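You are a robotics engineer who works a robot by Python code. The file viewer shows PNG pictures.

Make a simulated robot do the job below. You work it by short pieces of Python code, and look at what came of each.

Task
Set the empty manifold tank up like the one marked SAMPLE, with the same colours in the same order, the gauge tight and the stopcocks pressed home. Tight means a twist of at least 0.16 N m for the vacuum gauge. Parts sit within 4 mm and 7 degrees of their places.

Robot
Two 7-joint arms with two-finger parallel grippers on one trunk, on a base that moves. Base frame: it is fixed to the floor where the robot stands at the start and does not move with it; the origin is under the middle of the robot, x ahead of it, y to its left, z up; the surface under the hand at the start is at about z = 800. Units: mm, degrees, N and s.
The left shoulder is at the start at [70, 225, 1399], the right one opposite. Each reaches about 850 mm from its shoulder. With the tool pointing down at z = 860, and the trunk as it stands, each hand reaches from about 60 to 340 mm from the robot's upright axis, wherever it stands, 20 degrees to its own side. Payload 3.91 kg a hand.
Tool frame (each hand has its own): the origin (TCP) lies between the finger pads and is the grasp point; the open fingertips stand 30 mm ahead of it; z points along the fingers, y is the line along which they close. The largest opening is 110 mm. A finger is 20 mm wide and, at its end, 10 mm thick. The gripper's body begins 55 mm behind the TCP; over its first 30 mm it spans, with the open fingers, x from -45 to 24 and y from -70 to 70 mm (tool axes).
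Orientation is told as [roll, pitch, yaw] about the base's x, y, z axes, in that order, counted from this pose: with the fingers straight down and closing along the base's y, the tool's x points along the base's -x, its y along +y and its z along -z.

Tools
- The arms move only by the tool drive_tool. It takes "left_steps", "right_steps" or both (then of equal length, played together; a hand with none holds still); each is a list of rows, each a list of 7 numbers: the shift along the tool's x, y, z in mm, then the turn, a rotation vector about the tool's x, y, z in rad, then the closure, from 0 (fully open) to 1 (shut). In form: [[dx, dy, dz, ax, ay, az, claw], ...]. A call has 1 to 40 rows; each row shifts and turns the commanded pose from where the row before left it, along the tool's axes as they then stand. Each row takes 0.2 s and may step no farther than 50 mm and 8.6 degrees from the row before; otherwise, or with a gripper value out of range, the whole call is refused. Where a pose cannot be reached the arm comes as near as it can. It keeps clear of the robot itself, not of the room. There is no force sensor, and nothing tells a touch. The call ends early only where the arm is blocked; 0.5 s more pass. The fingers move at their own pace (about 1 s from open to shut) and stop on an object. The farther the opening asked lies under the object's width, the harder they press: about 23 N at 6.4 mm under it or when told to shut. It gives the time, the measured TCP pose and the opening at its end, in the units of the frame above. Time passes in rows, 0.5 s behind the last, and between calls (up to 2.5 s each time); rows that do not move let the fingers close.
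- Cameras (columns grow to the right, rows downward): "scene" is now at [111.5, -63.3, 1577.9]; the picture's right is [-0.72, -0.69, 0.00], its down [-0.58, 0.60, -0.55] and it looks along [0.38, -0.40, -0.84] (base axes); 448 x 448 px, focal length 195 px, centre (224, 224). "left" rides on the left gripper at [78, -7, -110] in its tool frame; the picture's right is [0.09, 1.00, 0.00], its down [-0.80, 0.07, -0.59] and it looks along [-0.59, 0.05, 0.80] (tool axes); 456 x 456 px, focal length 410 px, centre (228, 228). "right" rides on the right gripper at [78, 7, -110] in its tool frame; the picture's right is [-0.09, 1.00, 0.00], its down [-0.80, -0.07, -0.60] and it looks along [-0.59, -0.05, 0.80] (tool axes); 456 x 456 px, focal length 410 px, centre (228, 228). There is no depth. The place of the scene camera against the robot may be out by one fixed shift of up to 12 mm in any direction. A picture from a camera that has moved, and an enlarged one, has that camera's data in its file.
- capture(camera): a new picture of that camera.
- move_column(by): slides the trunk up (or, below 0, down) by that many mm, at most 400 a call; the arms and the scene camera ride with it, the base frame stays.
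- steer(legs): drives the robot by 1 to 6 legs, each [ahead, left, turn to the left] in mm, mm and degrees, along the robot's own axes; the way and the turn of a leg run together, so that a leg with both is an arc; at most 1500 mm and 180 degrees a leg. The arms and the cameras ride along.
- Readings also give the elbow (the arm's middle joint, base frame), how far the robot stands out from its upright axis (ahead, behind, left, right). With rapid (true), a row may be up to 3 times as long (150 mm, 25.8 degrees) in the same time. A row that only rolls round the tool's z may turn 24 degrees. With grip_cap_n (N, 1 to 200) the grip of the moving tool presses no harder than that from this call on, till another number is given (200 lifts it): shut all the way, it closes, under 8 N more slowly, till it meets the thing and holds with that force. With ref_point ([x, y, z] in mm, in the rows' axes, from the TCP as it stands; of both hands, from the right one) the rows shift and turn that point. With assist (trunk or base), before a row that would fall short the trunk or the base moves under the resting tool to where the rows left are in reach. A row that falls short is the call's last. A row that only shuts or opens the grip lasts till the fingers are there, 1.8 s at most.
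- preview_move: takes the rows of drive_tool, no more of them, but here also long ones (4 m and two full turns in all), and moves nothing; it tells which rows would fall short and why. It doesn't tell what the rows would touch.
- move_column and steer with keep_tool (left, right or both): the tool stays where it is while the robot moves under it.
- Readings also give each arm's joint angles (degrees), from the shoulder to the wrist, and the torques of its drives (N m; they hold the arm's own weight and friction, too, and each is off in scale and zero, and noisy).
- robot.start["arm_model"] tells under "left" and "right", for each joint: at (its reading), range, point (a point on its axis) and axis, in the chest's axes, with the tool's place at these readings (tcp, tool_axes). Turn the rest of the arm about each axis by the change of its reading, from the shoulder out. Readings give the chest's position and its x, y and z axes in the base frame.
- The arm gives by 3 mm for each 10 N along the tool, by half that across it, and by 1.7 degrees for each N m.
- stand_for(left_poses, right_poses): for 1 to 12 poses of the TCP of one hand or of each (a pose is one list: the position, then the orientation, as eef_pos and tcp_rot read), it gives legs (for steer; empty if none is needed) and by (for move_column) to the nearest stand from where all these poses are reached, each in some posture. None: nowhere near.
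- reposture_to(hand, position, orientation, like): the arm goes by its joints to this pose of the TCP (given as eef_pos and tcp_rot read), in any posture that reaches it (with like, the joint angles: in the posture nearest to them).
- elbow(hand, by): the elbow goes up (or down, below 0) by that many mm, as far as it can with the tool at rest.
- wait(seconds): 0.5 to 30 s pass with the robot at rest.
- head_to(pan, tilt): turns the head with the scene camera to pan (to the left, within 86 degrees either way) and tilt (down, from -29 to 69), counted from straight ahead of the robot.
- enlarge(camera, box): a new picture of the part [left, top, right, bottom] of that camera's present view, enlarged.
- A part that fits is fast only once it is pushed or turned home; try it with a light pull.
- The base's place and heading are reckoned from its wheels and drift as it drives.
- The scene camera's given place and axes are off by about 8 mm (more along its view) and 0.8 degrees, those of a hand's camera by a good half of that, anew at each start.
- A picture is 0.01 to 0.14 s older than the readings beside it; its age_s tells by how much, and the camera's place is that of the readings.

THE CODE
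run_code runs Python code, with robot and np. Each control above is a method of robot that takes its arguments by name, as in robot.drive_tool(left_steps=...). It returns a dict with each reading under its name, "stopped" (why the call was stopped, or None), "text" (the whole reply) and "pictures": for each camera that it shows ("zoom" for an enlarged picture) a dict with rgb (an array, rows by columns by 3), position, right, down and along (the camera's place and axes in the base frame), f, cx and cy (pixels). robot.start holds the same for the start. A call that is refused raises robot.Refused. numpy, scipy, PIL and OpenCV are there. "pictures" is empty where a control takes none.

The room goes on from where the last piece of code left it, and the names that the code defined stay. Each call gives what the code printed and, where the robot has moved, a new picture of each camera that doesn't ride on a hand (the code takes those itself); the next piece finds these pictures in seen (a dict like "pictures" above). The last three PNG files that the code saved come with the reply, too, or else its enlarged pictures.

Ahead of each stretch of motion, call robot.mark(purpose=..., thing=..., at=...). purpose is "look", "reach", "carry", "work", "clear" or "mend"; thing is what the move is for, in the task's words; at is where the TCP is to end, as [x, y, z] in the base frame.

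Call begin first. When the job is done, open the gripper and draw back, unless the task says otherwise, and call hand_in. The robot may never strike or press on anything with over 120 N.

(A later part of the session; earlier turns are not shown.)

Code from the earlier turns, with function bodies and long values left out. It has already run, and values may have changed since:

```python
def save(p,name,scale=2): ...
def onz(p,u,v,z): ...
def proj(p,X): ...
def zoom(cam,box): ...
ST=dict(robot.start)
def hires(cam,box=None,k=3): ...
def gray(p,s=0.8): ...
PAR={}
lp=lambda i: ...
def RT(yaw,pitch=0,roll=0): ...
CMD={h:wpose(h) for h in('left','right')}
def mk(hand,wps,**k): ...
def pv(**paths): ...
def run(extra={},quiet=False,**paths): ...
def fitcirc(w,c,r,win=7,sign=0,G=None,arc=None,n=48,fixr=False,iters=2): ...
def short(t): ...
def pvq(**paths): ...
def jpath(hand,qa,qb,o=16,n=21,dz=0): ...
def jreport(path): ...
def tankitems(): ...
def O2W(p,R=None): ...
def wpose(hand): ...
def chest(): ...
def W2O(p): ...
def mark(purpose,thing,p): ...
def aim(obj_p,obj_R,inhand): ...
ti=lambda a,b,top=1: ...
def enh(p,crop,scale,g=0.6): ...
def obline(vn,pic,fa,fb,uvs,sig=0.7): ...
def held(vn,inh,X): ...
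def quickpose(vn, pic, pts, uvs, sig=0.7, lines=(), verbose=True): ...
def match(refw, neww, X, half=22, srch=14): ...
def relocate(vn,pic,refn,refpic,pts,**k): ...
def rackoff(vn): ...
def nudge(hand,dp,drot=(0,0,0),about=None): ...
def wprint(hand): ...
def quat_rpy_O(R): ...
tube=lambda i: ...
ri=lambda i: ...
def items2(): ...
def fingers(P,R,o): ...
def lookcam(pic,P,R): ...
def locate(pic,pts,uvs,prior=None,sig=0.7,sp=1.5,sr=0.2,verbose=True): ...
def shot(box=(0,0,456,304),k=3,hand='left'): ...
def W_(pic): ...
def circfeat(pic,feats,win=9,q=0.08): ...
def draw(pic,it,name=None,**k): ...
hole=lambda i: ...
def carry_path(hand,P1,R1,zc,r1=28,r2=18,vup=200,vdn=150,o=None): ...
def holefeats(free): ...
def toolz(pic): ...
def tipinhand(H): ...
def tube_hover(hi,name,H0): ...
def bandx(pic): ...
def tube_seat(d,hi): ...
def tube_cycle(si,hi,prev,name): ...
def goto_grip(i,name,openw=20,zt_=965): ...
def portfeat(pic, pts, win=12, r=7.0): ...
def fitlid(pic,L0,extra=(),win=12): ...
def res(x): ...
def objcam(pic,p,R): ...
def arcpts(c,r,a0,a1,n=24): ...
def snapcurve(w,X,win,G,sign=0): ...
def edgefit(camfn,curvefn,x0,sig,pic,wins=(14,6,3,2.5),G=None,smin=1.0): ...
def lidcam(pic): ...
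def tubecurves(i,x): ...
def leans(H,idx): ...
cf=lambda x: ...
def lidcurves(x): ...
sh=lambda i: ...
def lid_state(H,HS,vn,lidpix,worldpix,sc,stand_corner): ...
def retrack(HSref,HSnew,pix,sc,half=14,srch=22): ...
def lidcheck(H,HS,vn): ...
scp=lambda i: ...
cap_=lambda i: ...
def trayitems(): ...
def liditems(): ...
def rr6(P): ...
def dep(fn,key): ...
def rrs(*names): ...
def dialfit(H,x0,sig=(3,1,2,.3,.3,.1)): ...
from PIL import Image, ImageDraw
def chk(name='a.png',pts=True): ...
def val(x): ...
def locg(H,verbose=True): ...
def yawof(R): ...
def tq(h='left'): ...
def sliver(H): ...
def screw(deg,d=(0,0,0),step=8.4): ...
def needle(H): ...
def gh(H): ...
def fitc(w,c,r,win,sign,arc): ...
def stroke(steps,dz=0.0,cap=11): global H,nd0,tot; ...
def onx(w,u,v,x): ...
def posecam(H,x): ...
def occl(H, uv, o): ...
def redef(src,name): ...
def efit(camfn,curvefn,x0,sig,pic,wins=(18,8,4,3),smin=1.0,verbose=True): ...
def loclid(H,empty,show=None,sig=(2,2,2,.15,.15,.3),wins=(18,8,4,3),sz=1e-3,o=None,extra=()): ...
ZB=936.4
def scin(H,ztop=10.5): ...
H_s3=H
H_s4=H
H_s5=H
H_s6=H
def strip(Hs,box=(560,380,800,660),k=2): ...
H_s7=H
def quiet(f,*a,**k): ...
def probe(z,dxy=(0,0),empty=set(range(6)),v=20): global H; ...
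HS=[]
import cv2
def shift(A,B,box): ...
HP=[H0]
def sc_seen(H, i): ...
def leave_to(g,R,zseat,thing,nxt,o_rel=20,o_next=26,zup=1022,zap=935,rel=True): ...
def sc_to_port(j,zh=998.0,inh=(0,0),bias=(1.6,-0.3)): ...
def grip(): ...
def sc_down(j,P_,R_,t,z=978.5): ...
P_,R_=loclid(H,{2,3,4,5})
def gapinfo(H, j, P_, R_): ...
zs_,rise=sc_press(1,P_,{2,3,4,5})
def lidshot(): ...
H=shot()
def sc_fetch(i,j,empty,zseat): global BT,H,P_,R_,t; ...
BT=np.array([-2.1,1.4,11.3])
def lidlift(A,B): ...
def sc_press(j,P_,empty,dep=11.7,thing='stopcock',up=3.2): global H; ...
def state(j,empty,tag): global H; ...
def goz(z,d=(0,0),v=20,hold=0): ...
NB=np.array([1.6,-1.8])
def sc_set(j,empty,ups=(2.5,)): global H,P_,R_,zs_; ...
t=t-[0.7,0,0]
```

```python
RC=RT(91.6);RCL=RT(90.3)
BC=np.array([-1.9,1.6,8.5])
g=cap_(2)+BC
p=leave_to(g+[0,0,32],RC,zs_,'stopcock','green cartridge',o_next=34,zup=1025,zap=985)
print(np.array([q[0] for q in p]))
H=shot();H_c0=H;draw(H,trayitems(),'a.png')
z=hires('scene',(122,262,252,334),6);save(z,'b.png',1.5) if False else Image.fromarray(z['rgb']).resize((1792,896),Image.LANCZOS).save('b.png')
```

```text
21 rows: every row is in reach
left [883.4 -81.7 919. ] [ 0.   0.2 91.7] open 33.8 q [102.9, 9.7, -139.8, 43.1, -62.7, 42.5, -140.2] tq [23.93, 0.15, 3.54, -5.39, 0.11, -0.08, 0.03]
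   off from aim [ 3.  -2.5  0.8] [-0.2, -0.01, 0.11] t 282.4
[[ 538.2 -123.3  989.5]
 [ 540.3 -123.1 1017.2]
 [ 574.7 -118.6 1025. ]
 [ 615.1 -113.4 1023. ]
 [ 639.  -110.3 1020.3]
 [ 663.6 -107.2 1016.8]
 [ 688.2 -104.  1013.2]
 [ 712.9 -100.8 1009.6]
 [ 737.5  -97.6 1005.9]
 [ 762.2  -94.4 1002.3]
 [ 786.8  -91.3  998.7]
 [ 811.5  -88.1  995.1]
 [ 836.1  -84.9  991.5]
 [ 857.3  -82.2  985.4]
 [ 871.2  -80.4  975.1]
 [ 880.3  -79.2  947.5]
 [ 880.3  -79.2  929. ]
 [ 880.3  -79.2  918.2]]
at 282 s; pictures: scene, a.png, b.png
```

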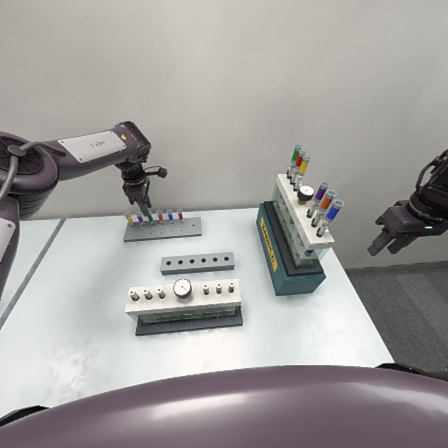

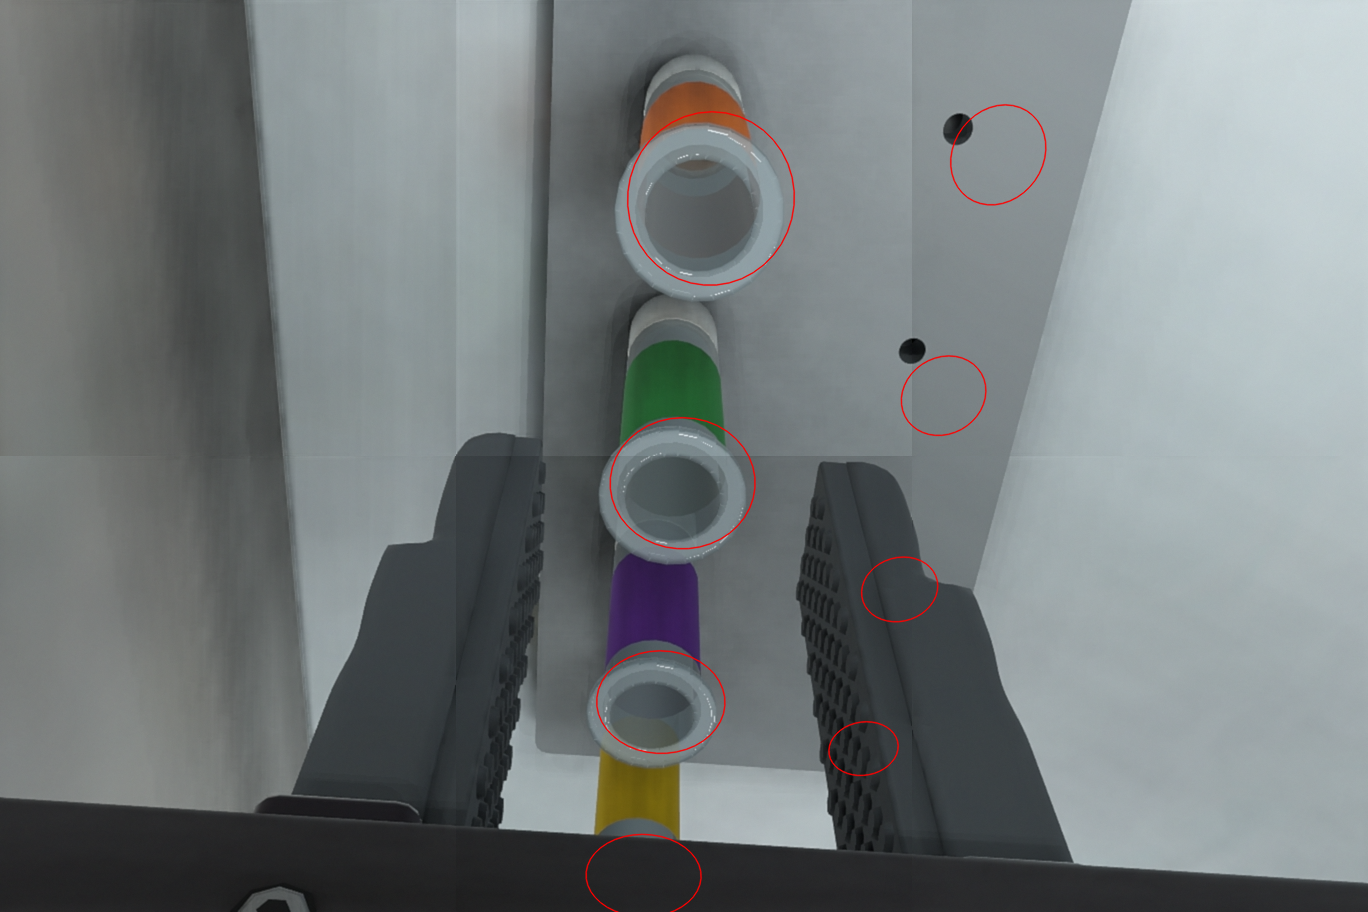

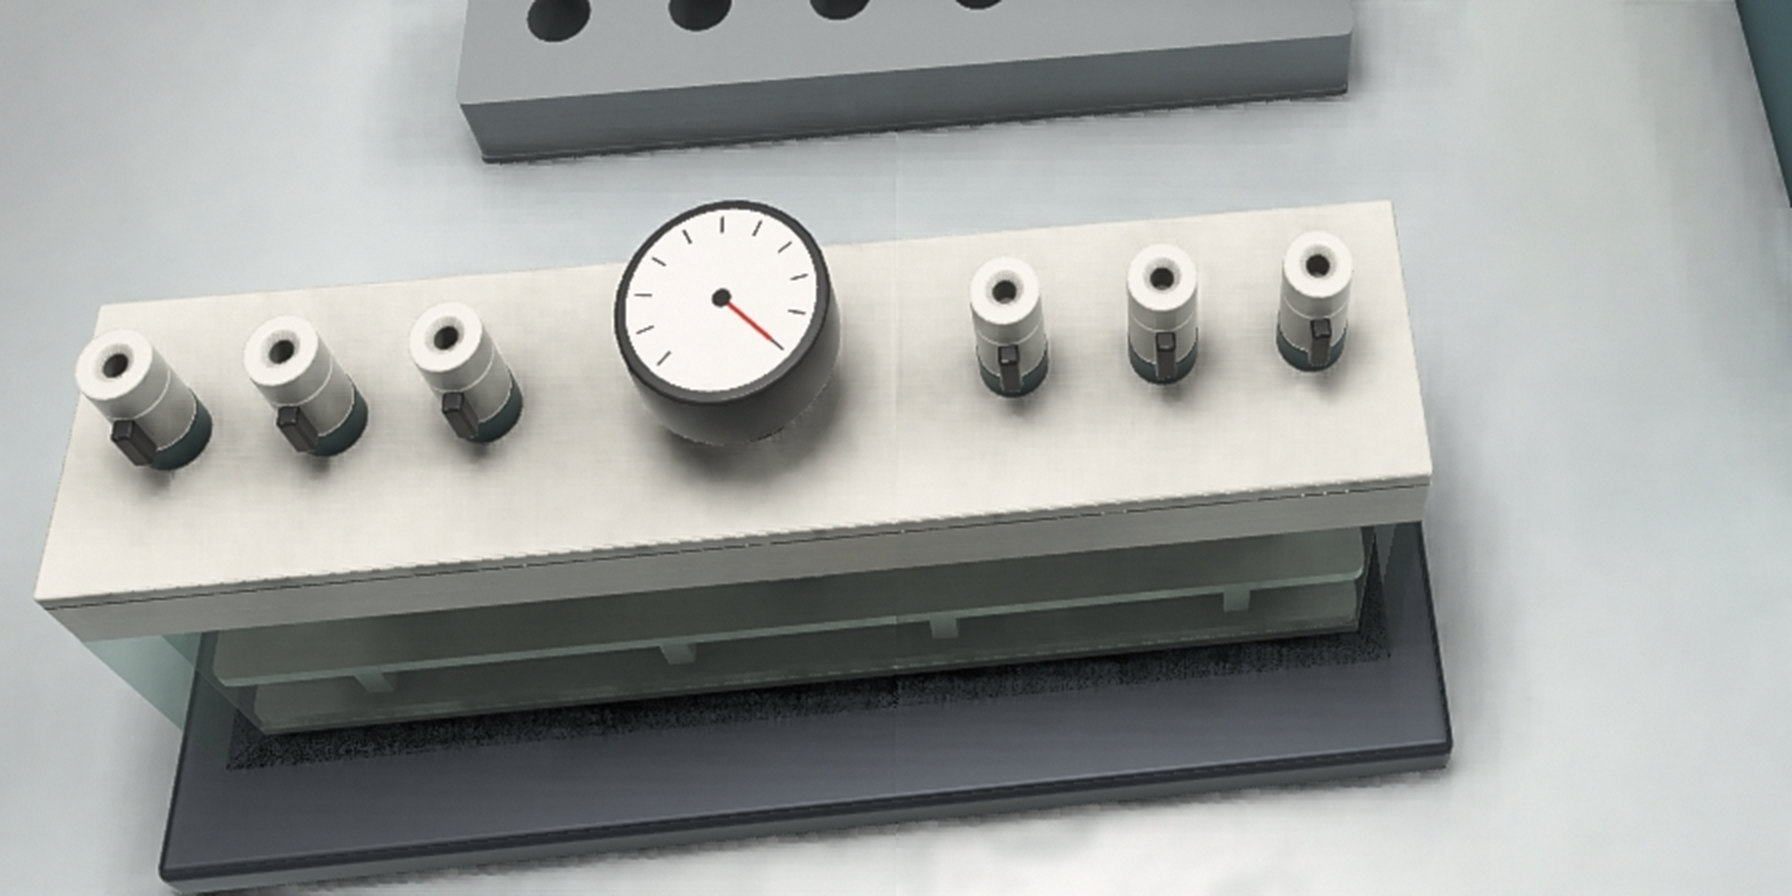

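```python
tz=toolz(H);G=gray(H)
z=H['w0'][0][2]-0.8-877.2
for nm,uv in [('green',(673,494)),('orange',(700,210)),('purple',(652,711))]:
    c=onz(tz,*uv,-z)
    print(nm,c.round(2),fitcirc(tz,c,10.5,8,-1,G,arc=(60,300),iters=3),fitcirc(tz,c,7.0,8,1,G,iters=3))
zb=z+65.3
for nm,c in [('green',[0,0,-zb]),('orange',[38,0,-zb])]:
    print(nm,'bottom',fitcirc(tz,c,7.5,10,-1,G,arc=(-70,70),iters=3))
Image.fromarray(H['rgb']).crop((540,30,840,590)).resize((750,1400),Image.LANCZOS).save('a.png')
```

```text
green [ -2.3   0.1 -41. ] (array([ -2.9,   0.2, -41. ]), np.float64(10.186335906714511), 0.12281018012710909) (array([ -3.2,   0.1, -41. ]), np.float64(6.589968872672181), 0.048108355241086365)
orange [ 35.8   0.1 -41. ] (array([ 35.2,   0.1, -41. ]), np.float64(10.082634497589657), 0.04467821422028084) (array([ 35. ,   0.1, -41. ]), np.float64(6.590569537842853), 0.03207799149417845)
purple [-40.3   0.2 -41. ] (array([-41.5,   0.3, -41. ]), np.float64(9.916672989494575), 0.12497850172887848) (array([-41.4,   0.1, -41. ]), np.float64(6.588960560870573), 0.0868943908023514)
green bottom (array([   1.4,   -0.6, -106.3]), np.float64(6.193260619903653), 0.06718278551316015)
orange bottom (array([  38.4,   -1.2, -106.3]), np.float64(8.10363874323954), 0.12847237196472783)
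at 282 s; pictures: a.png
```

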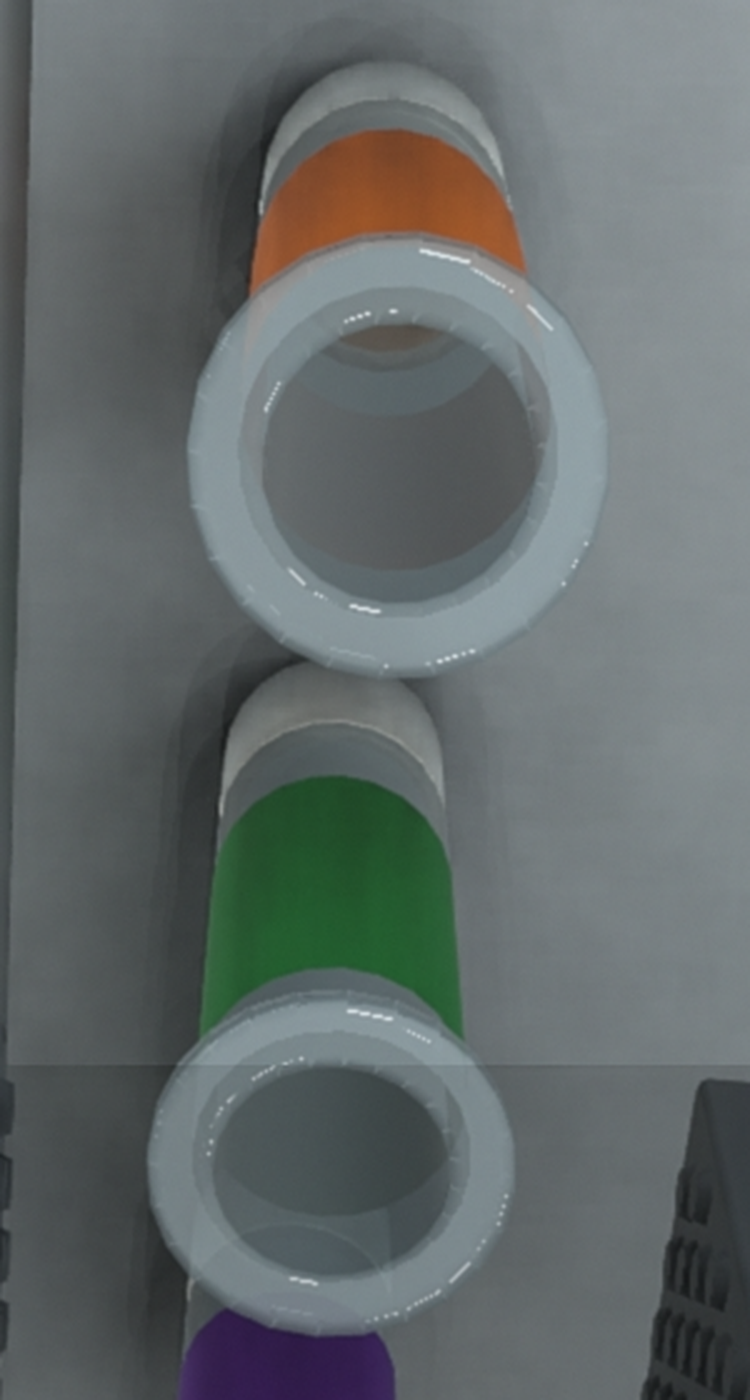

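```python
c=CMD['left'][0]+[0,2.0,-32.0]
p=mk('left',[dict(p=c+[0,0,18],v=100),dict(p=c,v=100)]);p.append((*p[-1][:2],0))
r=run(left=p)
H=shot();H_c1=H
tz=toolz(H);G=gray(H)
for z in (7,8.5): print(fitcirc(tz,[0,0,-z],6.5,12,1,G,iters=3))
save(H,'a.png',1)
```

```text
left [884.3 -79.5 887.1] [-0.1  0.1 91.7] open 18.7 q [97.6, 9.9, -136.1, 39.5, -63.4, 38.4, -142.9] tq [22.94, 0.33, 3.43, -4.48, -0.13, 0.01, 0.04]
   off from aim [ 4.  -2.3  0.9] [-0.1, -0.1, 0.11] t 284.9
(array([ 0.6, -0.1, -7. ]), np.float64(6.502479334187825), 0.053879391123807796)
(array([-0.4, -0.2, -8.5]), np.float64(6.583531973373714), 0.0555718151804081)
at 285 s; pictures: scene, a.png
```

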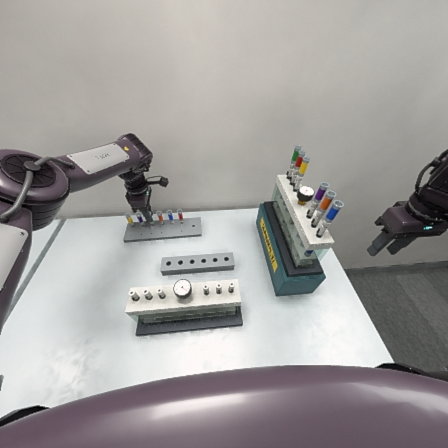

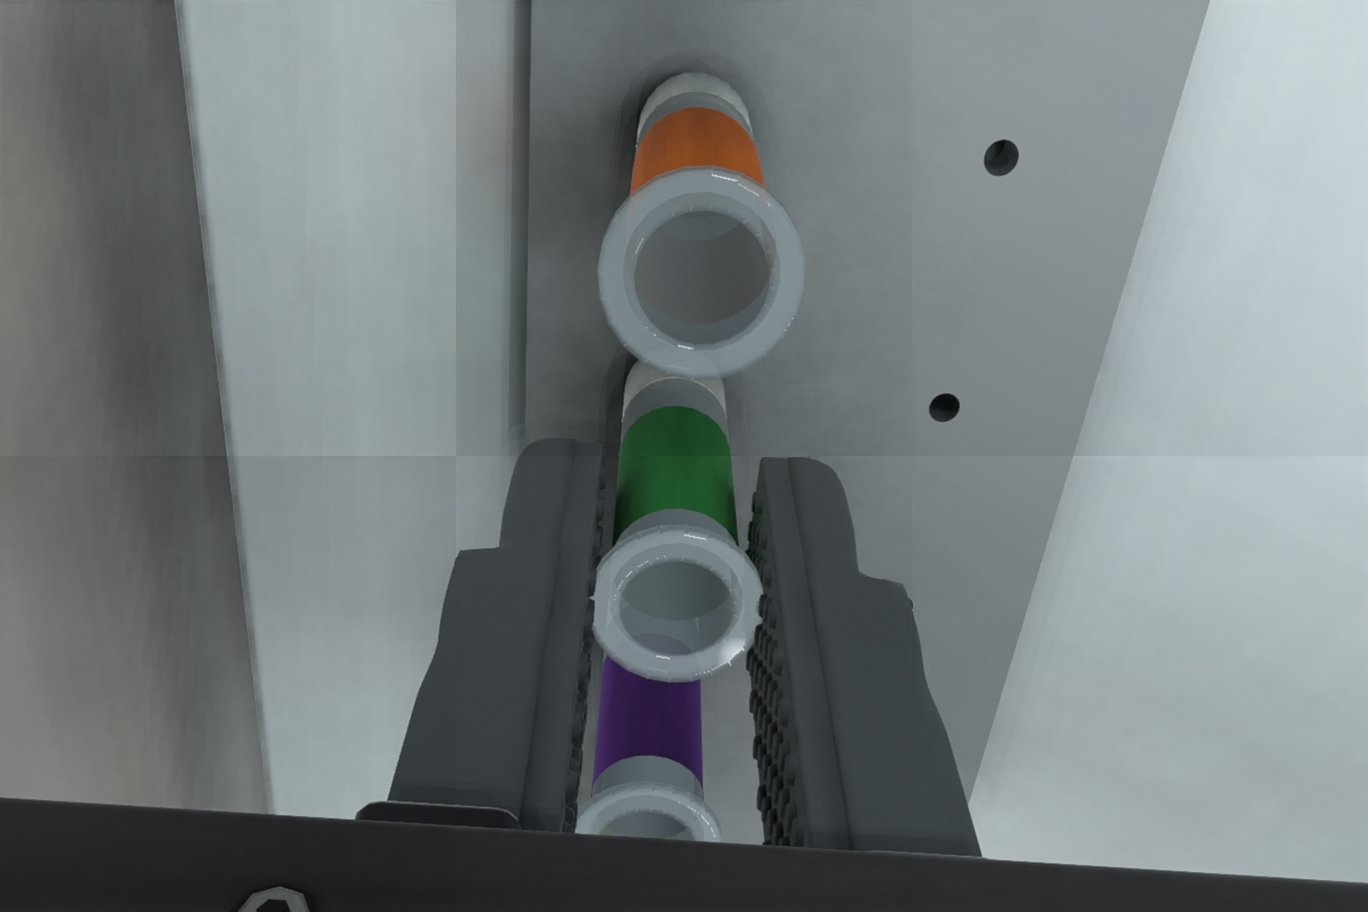

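```python
ZT=971.3
def ca_to_port(j,zh=1059.5,inh=(0,0),bias=(1.6,-1.6)):
    P0,R0=CMD['left'];X=lp(j)(PAR);h=np.array([X[0]-inh[0]-bias[0],X[1]-inh[1]-bias[1],zh])
    return mk('left',[dict(p=P0+[0,0,95],r=55,v=190),dict(p=h+[75,0,32],r=45,R=RCL),dict(p=h+[0,0,28],r=18),dict(p=h,v=90)],vmax=225)
p=ca_to_port(5);tt=pv(left=p);assert 'every row' in tt
print(np.array([q[0] for q in p]))
mark('carry','green cartridge',lp(5)(PAR)+[0,0,99])
r=run(left=p)
H=shot();H_c2=H;draw(H,liditems()+[(arcpts(lp(i)(PAR)+[0,0,25.5],6.7,0,360),(255,255,0)) for i in range(6)],'a.png')
z=zoom('scene',(100,240,175,315));save(z,'b.png',2)
```

```text
14 rows: every row is in reach
[[ 880.3  -77.2  896.2]
 [ 880.3  -77.2  924.5]
 [ 874.3  -78.2  960. ]
 [ 850.8  -82.3  990.4]
 [ 812.9  -88.9 1009.1]
 [ 773.7  -95.7 1025.3]
 [ 734.5 -102.6 1041.6]
 [ 695.3 -109.4 1057.8]
 [ 656.1 -116.2 1074. ]
 [ 615.4 -121.7 1086.6]
 [ 573.4 -123.5 1089.3]
 [ 545.2 -123.5 1084.9]
 [ 538.9 -123.5 1069.5]
 [ 538.9 -123.5 1059.5]]
left [ 541.9 -126.9 1060.5] [ 0.3  0.1 90.4] open 18.7 q [149.0, 50.0, -122.0, 139.5, -73.3, 35.1, -95.7] tq [9.17, -4.31, 5.36, -4.61, 0.04, -0.02, 0.0]
   off from aim [ 3.1 -3.4  1. ] [-0.1, 0.3, 0.11] t 288.5
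at 289 s; pictures: scene, a.png, b.png
```

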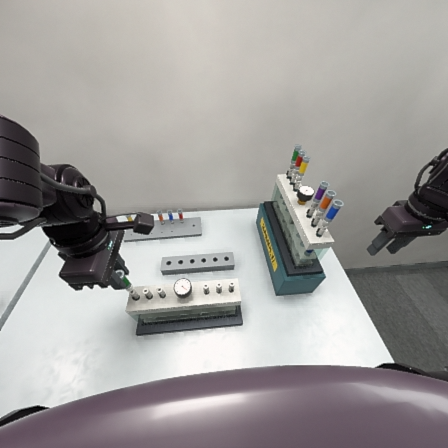

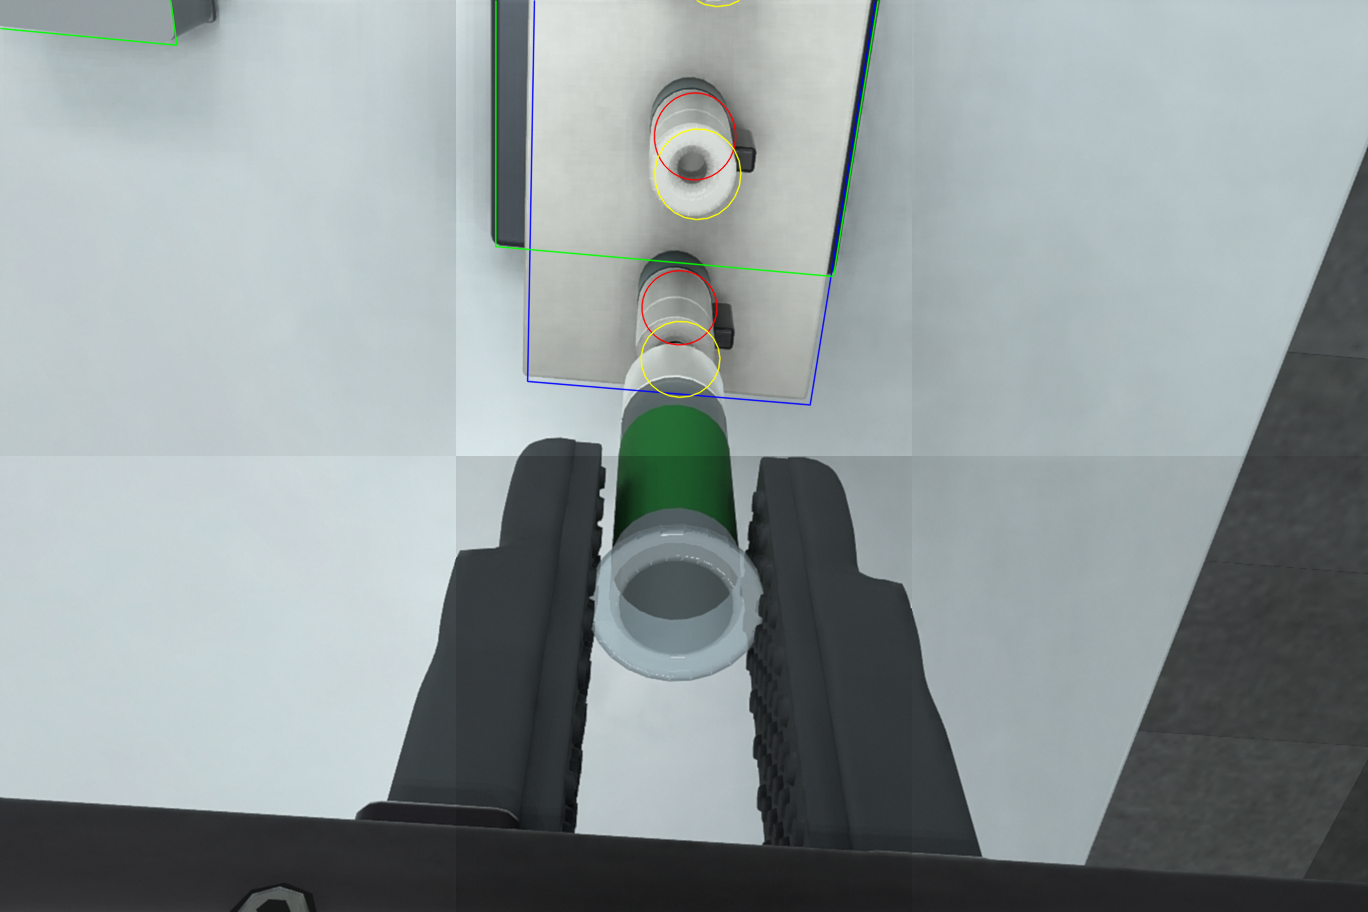

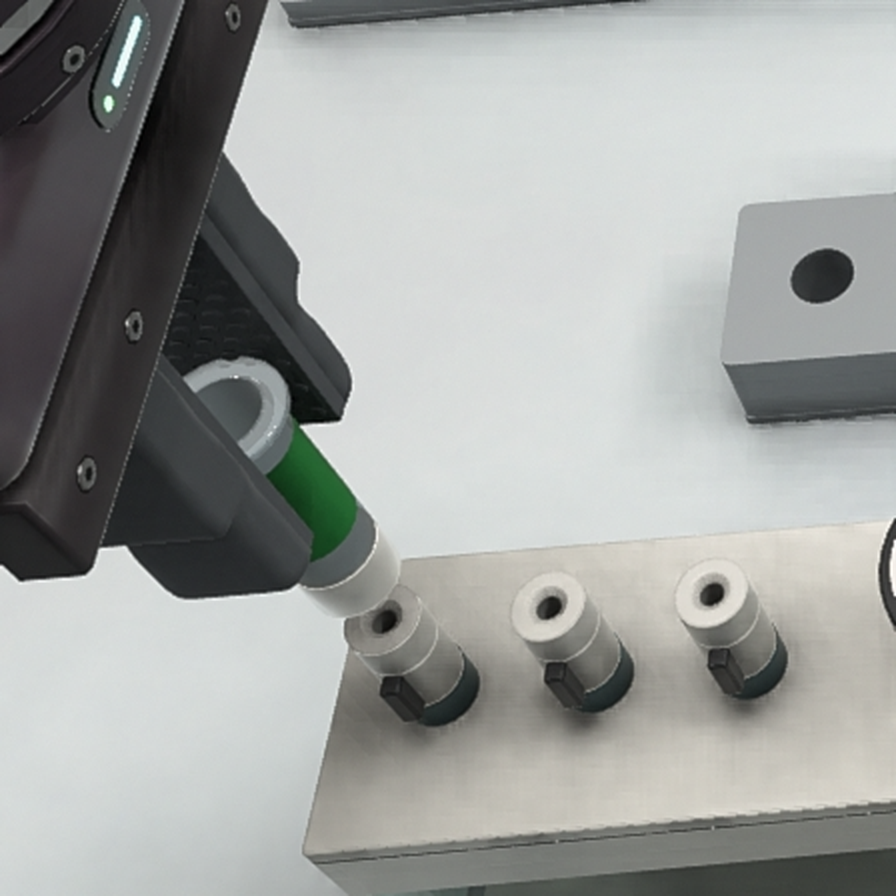

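```python
HELDBOX=[(-11,11,6,10),(-8,8,8,76)]
def loclid2(H,free,show=None):
    # free: stopcocks with bare tops
    w=posecam(H,np.zeros(6));ex=[]
    quiet(loclid,H,set());w=W_(H)
    for i in free:
        X=lp(i)(PAR)+[0,0,25.5];c=arcpts(X,6.7,0,350,36);uv=proj(w,c)
        dv=X-w['position'];a=np.degrees(np.arctan2(dv[1],dv[0]));c=arcpts(X,6.7,a-80,a+80,20);uv=proj(w,c)
        ok=~occl(H,uv,19)&(uv[:,1]>12)
        if ok.sum()>=14: ex.append((c[ok],1))
    return loclid(H,set(),show=show,extra=ex,wins=(14,7,4,3),sig=(2,2,1.2,.15,.15,.3))
P_,R_=loclid2(H,{4,3},'a.png')
tz=toolz(H);G=gray(H)
def cain(H,ztop=7.5,verbose=True):
    tz=toolz(H);G=gray(H)
    c,r,q=fitcirc(tz,[0,0,-ztop-0.8],10,10,0,G,arc=(125,235),iters=3,fixr=True)
    a=H['rgb'].astype(float);sat=ndi.gaussian_filter(a.max(2)-a.min(2),1.0) if 'ndi' in globals() else cv2.GaussianBlur(a.max(2)-a.min(2),(0,0),1.0)
    return c,sat
c,sat=cain(H);print('top',c)
for zb in (72,73.3,74.5): print(zb,fitcirc(tz,[0,0,-zb],7.5,7,-1,G,arc=(-70,70),iters=3))
print('frit line',onz(tz,675,377,-62),'band low',onz(tz,674,405,-52), 'band up',onz(tz,676,508,-18))
Image.open('a.png').crop((560,50,800,450)).resize((840,1400),Image.LANCZOS).save('a.png')
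```

```text
edge px [0.1, 0.08, 0.29]
  vs reading [-0.91, 0.32, -0.21, 0.2, 0.01, 0.07, -0.0] sd [0.2, 0.2, 0.39] hand [541.02, -126.55, 1060.29]
top [-0.6 -0.1 -8.3]
72 (array([ -0.5,   0.2, -72. ]), np.float64(7.809443538390633), 0.018391653114248285)
73.3 (array([ -1. ,   0.2, -73.3]), np.float64(7.8643292443752895), 0.01821559324610611)
74.5 (array([ -1.5,   0.2, -74.5]), np.float64(7.915432280199874), 0.019198704942207545)
frit line [  6.1   0.6 -62. ] band low [  6.    0.7 -52. ] band up [  7.8   0.5 -18. ]
at 289 s; pictures: a.png
```

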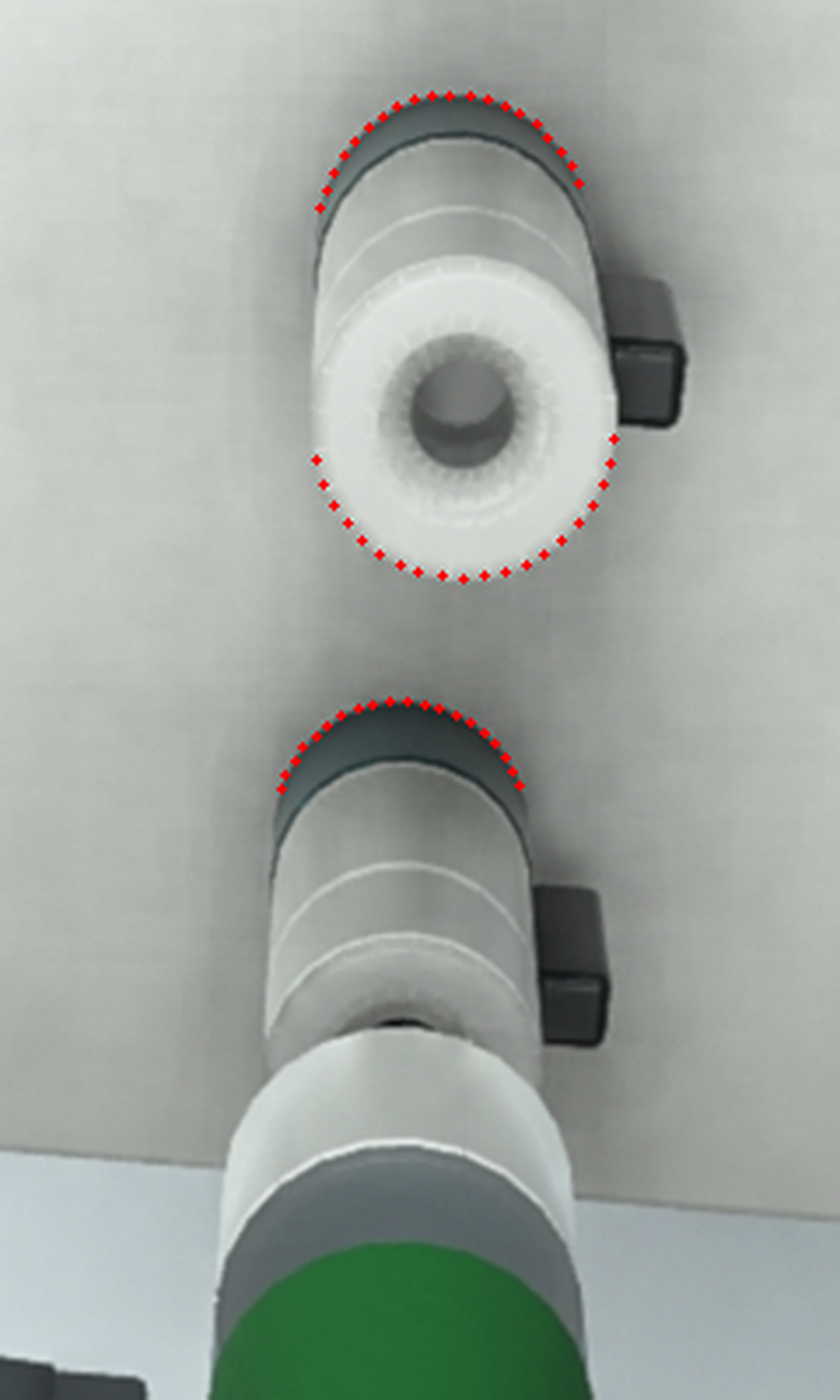

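```python
def cabot(H,zb=73.3):
    tz=toolz(H);G=gray(H);best=None
    for x0 in (-2.5,-1,0.5,2):
        try: c,r,q=fitcirc(tz,[x0,0,-zb],7.85,6,-1,G,arc=(-70,70),iters=3)
        except Exception: continue
        sc=q+0.2*abs(r-7.85)
        if best is None or sc<best[0]: best=(sc,c,r,q)
    print('  bottom x %.2f y %.2f r %.2f q %.3f'%(best[1][0],-best[1][1],best[2],best[3]));return np.array([best[1][0],-best[1][1],zb])
def ca_down(j,P_,R_,b,z=1041.5):
    off=(P_+R_@b-lp(j)(PAR))[:2];bi=(P_-CMD['left'][0])[:2]
    d=-off+0.3*(bi-NB);c=CMD['left'][0]+np.r_[d,0];print('  off',off.round(2),'bias',bi.round(2),'move',d.round(2))
    return run(left=mk('left',[dict(p=c+[0,0,-3],v=25),dict(p=[c[0],c[1],z],v=30)]))
b=cabot(H)
ca_down(5,P_,R_,b)
H=shot();H_c3=H;P_,R_=loclid2(H,{4,3});b=cabot(H);print(cain(H)[0],P_-CMD['left'][0])
strip([H_c2,H_c3],box=(540,200,820,720),k=2).save('a.png')
z=zoom('scene',(100,240,175,315));save(z,'b.png',2)
```

```text
bottom x -1.01 y -0.20 r 7.86 q 0.020
  off [ 0.4 -0.3] bias [ 2.2 -3. ] move [-0.2 -0.1]
left [ 540.5 -127.2 1044.5] [-0.1  0.  90.5] open 18.7 q [146.7, 50.0, -122.8, 140.3, -72.1, 31.7, -94.8] tq [7.44, -3.82, 3.71, -2.94, 0.34, 0.04, -0.04]
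   off from aim [ 1.8 -3.6  3. ] [0.0, -0.1, 0.21] t 289.7
  edge px [0.11, 0.08, 0.25]
  vs reading [-0.41, 0.22, 0.43, 0.24, 0.16, 0.06, -0.0] sd [0.17, 0.17, 0.36] hand [540.05, -126.94, 1044.93]
  bottom x -2.15 y -0.15 r 7.81 q 0.073
[-0.7 -0.2 -8.3] [ 1.4 -3.4  3.4]
at 290 s; pictures: scene, a.png, b.png
```

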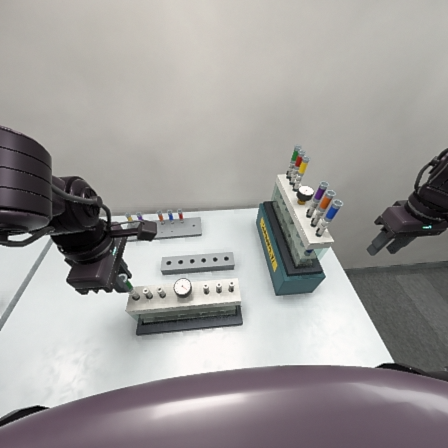

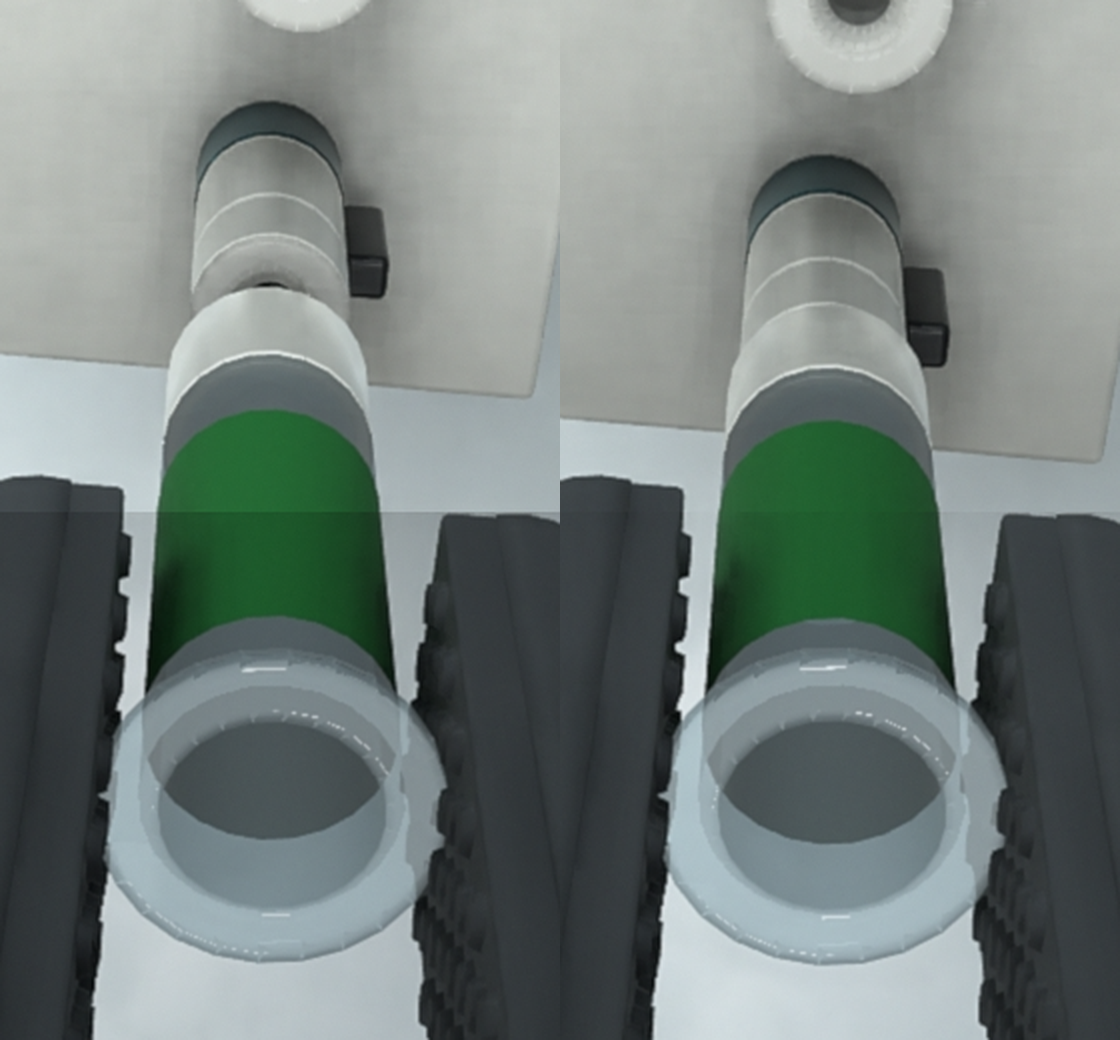

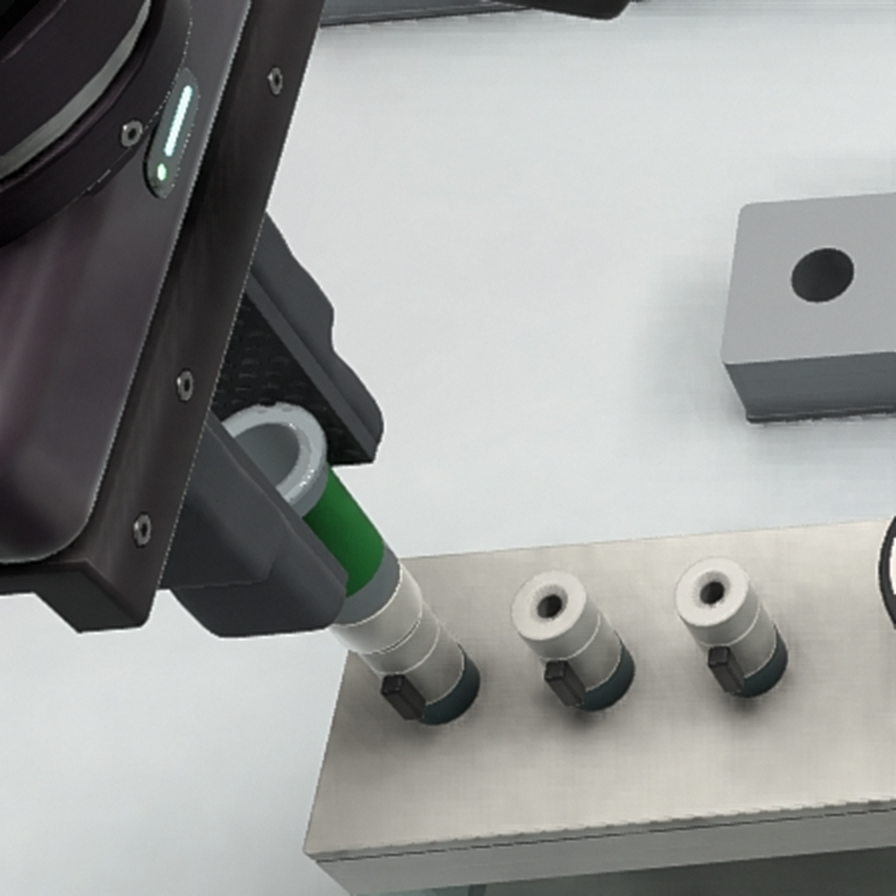

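```python
def cstate(free,tag):
    global H
    H=shot();P,R=quiet(loclid2,H,free);T=ST['left_joint torques'];c=cain(H)[0]
    print(tag,'cmd',round(CMD['left'][0][2],1),'hand',P.round(2).tolist(),'hand-cmd',(P-CMD['left'][0]).round(2).tolist(),'read',(wpose('left')[0]-CMD['left'][0]).round(1).tolist(),'top',c[:2].round(2).tolist(),'tq',T[:5],'open',ST['left_opening']);return P
mark('work','green cartridge',P_)
goz(1044.9-10.5,d=(0.1,0.9),v=11,hold=1);Pb=cstate({4,3},'pressed');Hb=H;Za=zoom('scene',(100,240,175,315))
goz(Pb[2],v=16);Pc=cstate({4,3},'unloaded');Hc=H;A=lidshot()
goz(Pb[2]+2.3,v=6);Pd=cstate({4,3},'pull');B=lidshot();lidlift(A,B);Zb=zoom('scene',(100,240,175,315))
strip([Hb,Hc,H],box=(540,200,820,720),k=2).save('a.png')
strip([Za,Zb],box=(110,180,290,380),k=4).save('b.png')
```

```text
pressed cmd 1034.4 hand [540.89, -126.5, 1044.62] hand-cmd [2.12, -3.82, 10.22] read [2.1, -3.6, 10.8] top [-1.03, -0.23] tq [2.36, -5.23, -0.42, -0.55, 0.29] open 18.7
unloaded cmd 1044.6 hand [540.63, -125.4, 1044.67] hand-cmd [1.86, -2.72, 0.05] read [3.2, -1.6, 0.4] top [-0.95, -0.18] tq [9.06, -3.73, 5.04, -3.53, -0.12] open 18.7
pull cmd 1046.9 hand [539.48, -124.97, 1045.97] hand-cmd [0.72, -2.29, -0.96] read [2.9, -1.7, -0.6] top [-0.92, -0.16] tq [9.8, -4.41, 5.48, -4.66, 0.02] open 18.7
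  scene shifts px: base [0.4 0. ] lid right [0.5 0.2] lid left [0.8 0.2] gauge [1.  0.4]
at 292 s; pictures: scene, a.png, b.png
```

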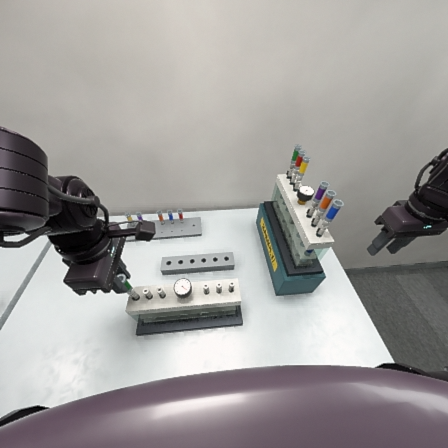

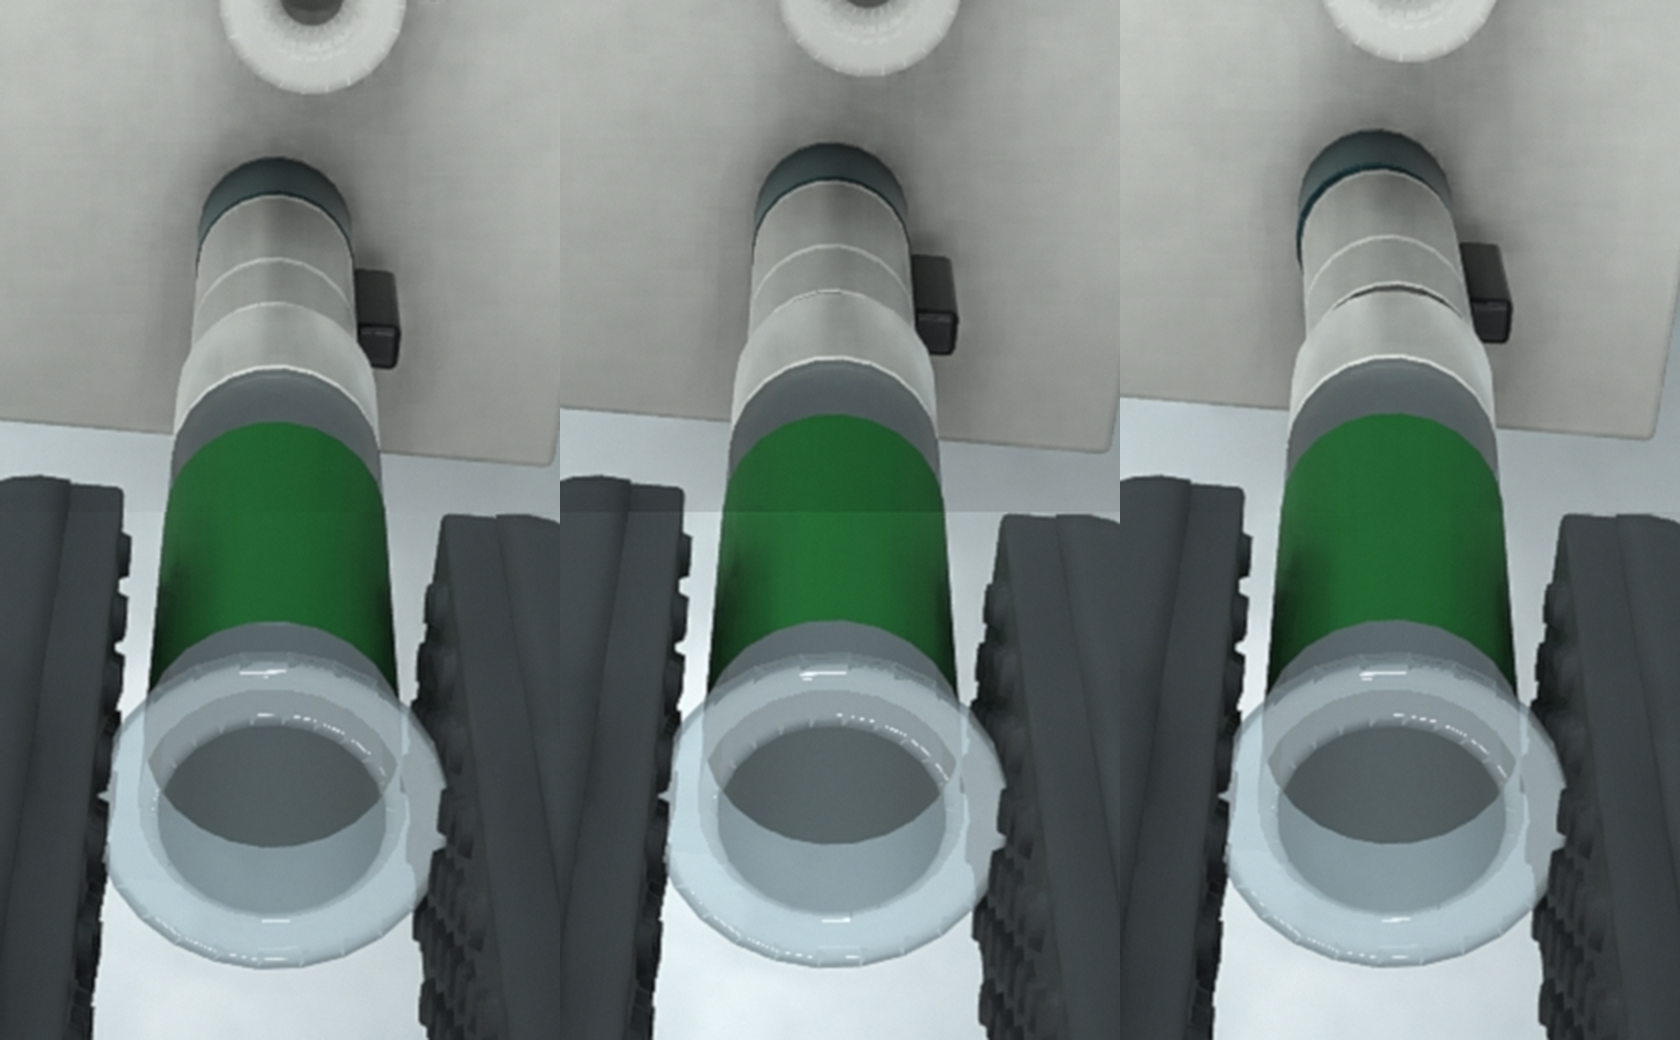

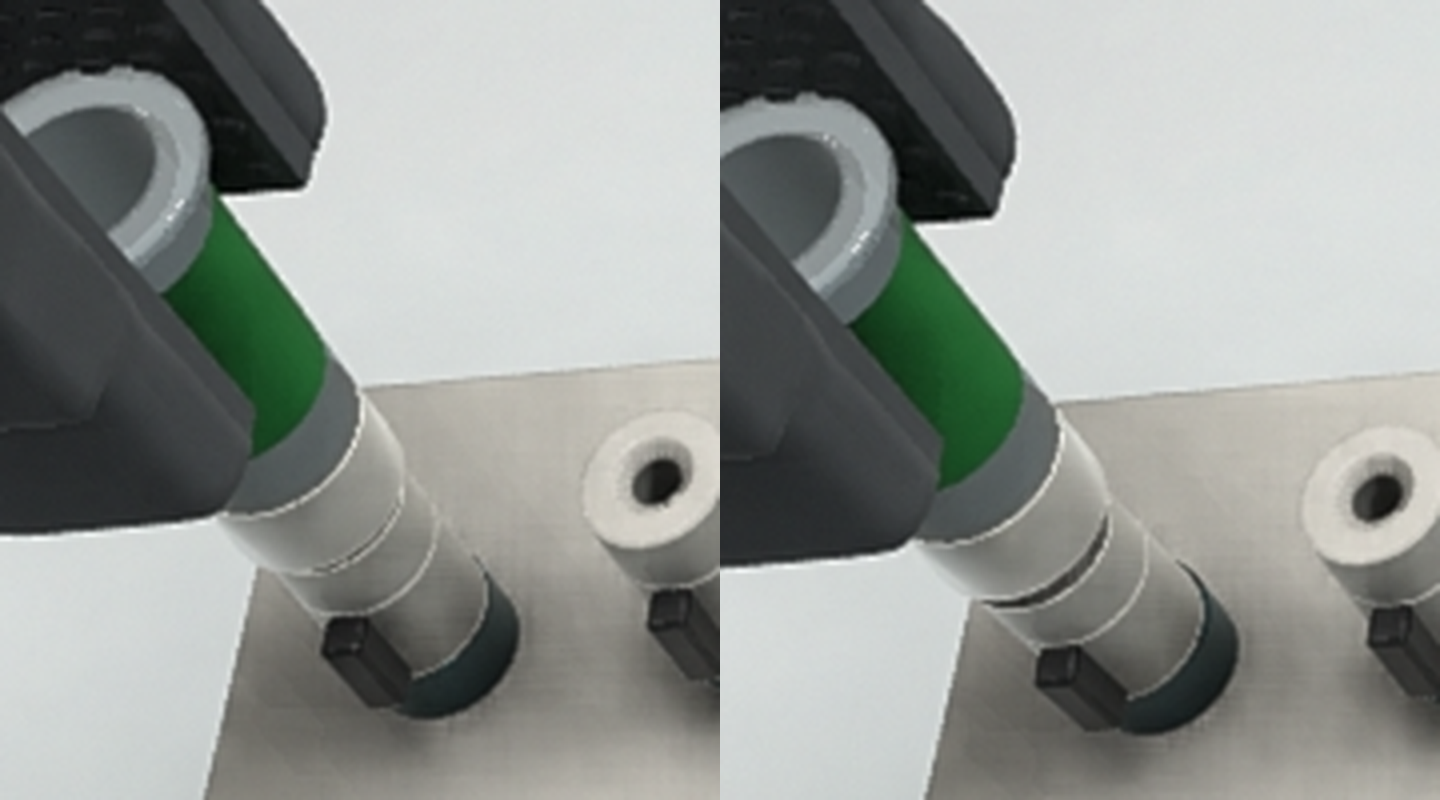

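```python
def scoff(H,j):
    w=W_(H);G=gray(H);X=lp(j)(PAR);dv=X-w['position'];a=np.degrees(np.arctan2(dv[1],dv[0]))+180
    cb,_,q1=fitcirc(w,[X[0],X[1],ZB],7,5,1,G,arc=(a-60,a+60),iters=3,fixr=True)
    cs,_,q2=fitcirc(w,X,6.8,9,-1,G,arc=(a-60,a+60),iters=4,fixr=True)
    return (cs-cb)[:2].round(2).tolist(),round(q1,3),round(q2,3)
for nm,h in [('s3 free',H_s3),('s4 15N',H_s4),('s5 22N',H_s5),('s6 +1.3',H_s6),('s7 +3.3',H_s7)]+[('probe%d'%k,h) for k,h in enumerate(HS)]+[('pull%d'%k,h) for k,h in enumerate(HP)]:
    print(nm,scoff(h,0))
Hd=H
for nm,h in [('hover',H_c2),('seated',H_c3),('pressed',Hb),('unloaded',Hc),('pull',Hd)]:
    print(nm,scoff(h,5),scoff(h,4))
im=Image.new('RGB',(5*360,640))
for k,h in enumerate((H_c2,H_c3,Hb,Hc,Hd)):
    u=proj(W_(h),lp(5)(PAR))[0].astype(int);im.paste(Image.fromarray(h['rgb']).crop((u[0]-45,u[1]-70,u[0]+45,u[1]+90)).resize((360,640),Image.LANCZOS),(k*360,0))
im.save('a.png')
```

```text
s3 free ([-1.08, -0.5], 0.039, 0.019)
s4 15N ([-0.09, -0.03], 0.047, 0.012)
s5 22N ([-0.08, -0.03], 0.039, 0.012)
s6 +1.3 ([-0.27, -0.46], 0.043, 0.013)
s7 +3.3 ([-1.45, -0.62], 0.028, 0.024)
probe0 ([-0.69, -0.47], 0.036, 0.019)
probe1 ([-0.41, -0.38], 0.044, 0.016)
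probe2 ([0.0, -0.29], 0.039, 0.016)
probe3 ([-0.08, -0.01], 0.045, 0.016)
probe4 ([-0.06, -0.01], 0.04, 0.015)
probe5 ([-0.08, 0.01], 0.043, 0.017)
probe6 ([-0.1, -0.02], 0.037, 0.013)
probe7 ([-0.04, 0.01], 0.039, 0.016)
pull0 ([-0.04, 0.01], 0.039, 0.016)
pull1 ([-0.01, 0.0], 0.05, 0.016)
pull2 ([-0.02, 0.03], 0.051, 0.018)
pull3 ([-0.04, 0.05], 0.044, 0.017)
pull4 ([-0.04, 0.04], 0.05, 0.017)
pull5 ([-0.07, 0.1], 0.048, 0.02)
hover ([-0.01, 0.02], 0.018, 0.019) ([0.02, 0.03], 0.012, 0.026)
seated ([-0.01, 0.01], 0.017, 0.012) ([-0.01, 0.01], 0.014, 0.023)
pressed ([-0.0, -0.0], 0.017, 0.021) ([-0.0, 0.02], 0.012, 0.021)
unloaded ([-0.02, 0.02], 0.014, 0.017) ([0.01, 0.02], 0.015, 0.014)
pull ([-0.42, 0.2], 0.016, 0.011) ([0.01, 0.01], 0.013, 0.018)
at 292 s; pictures: a.png
```

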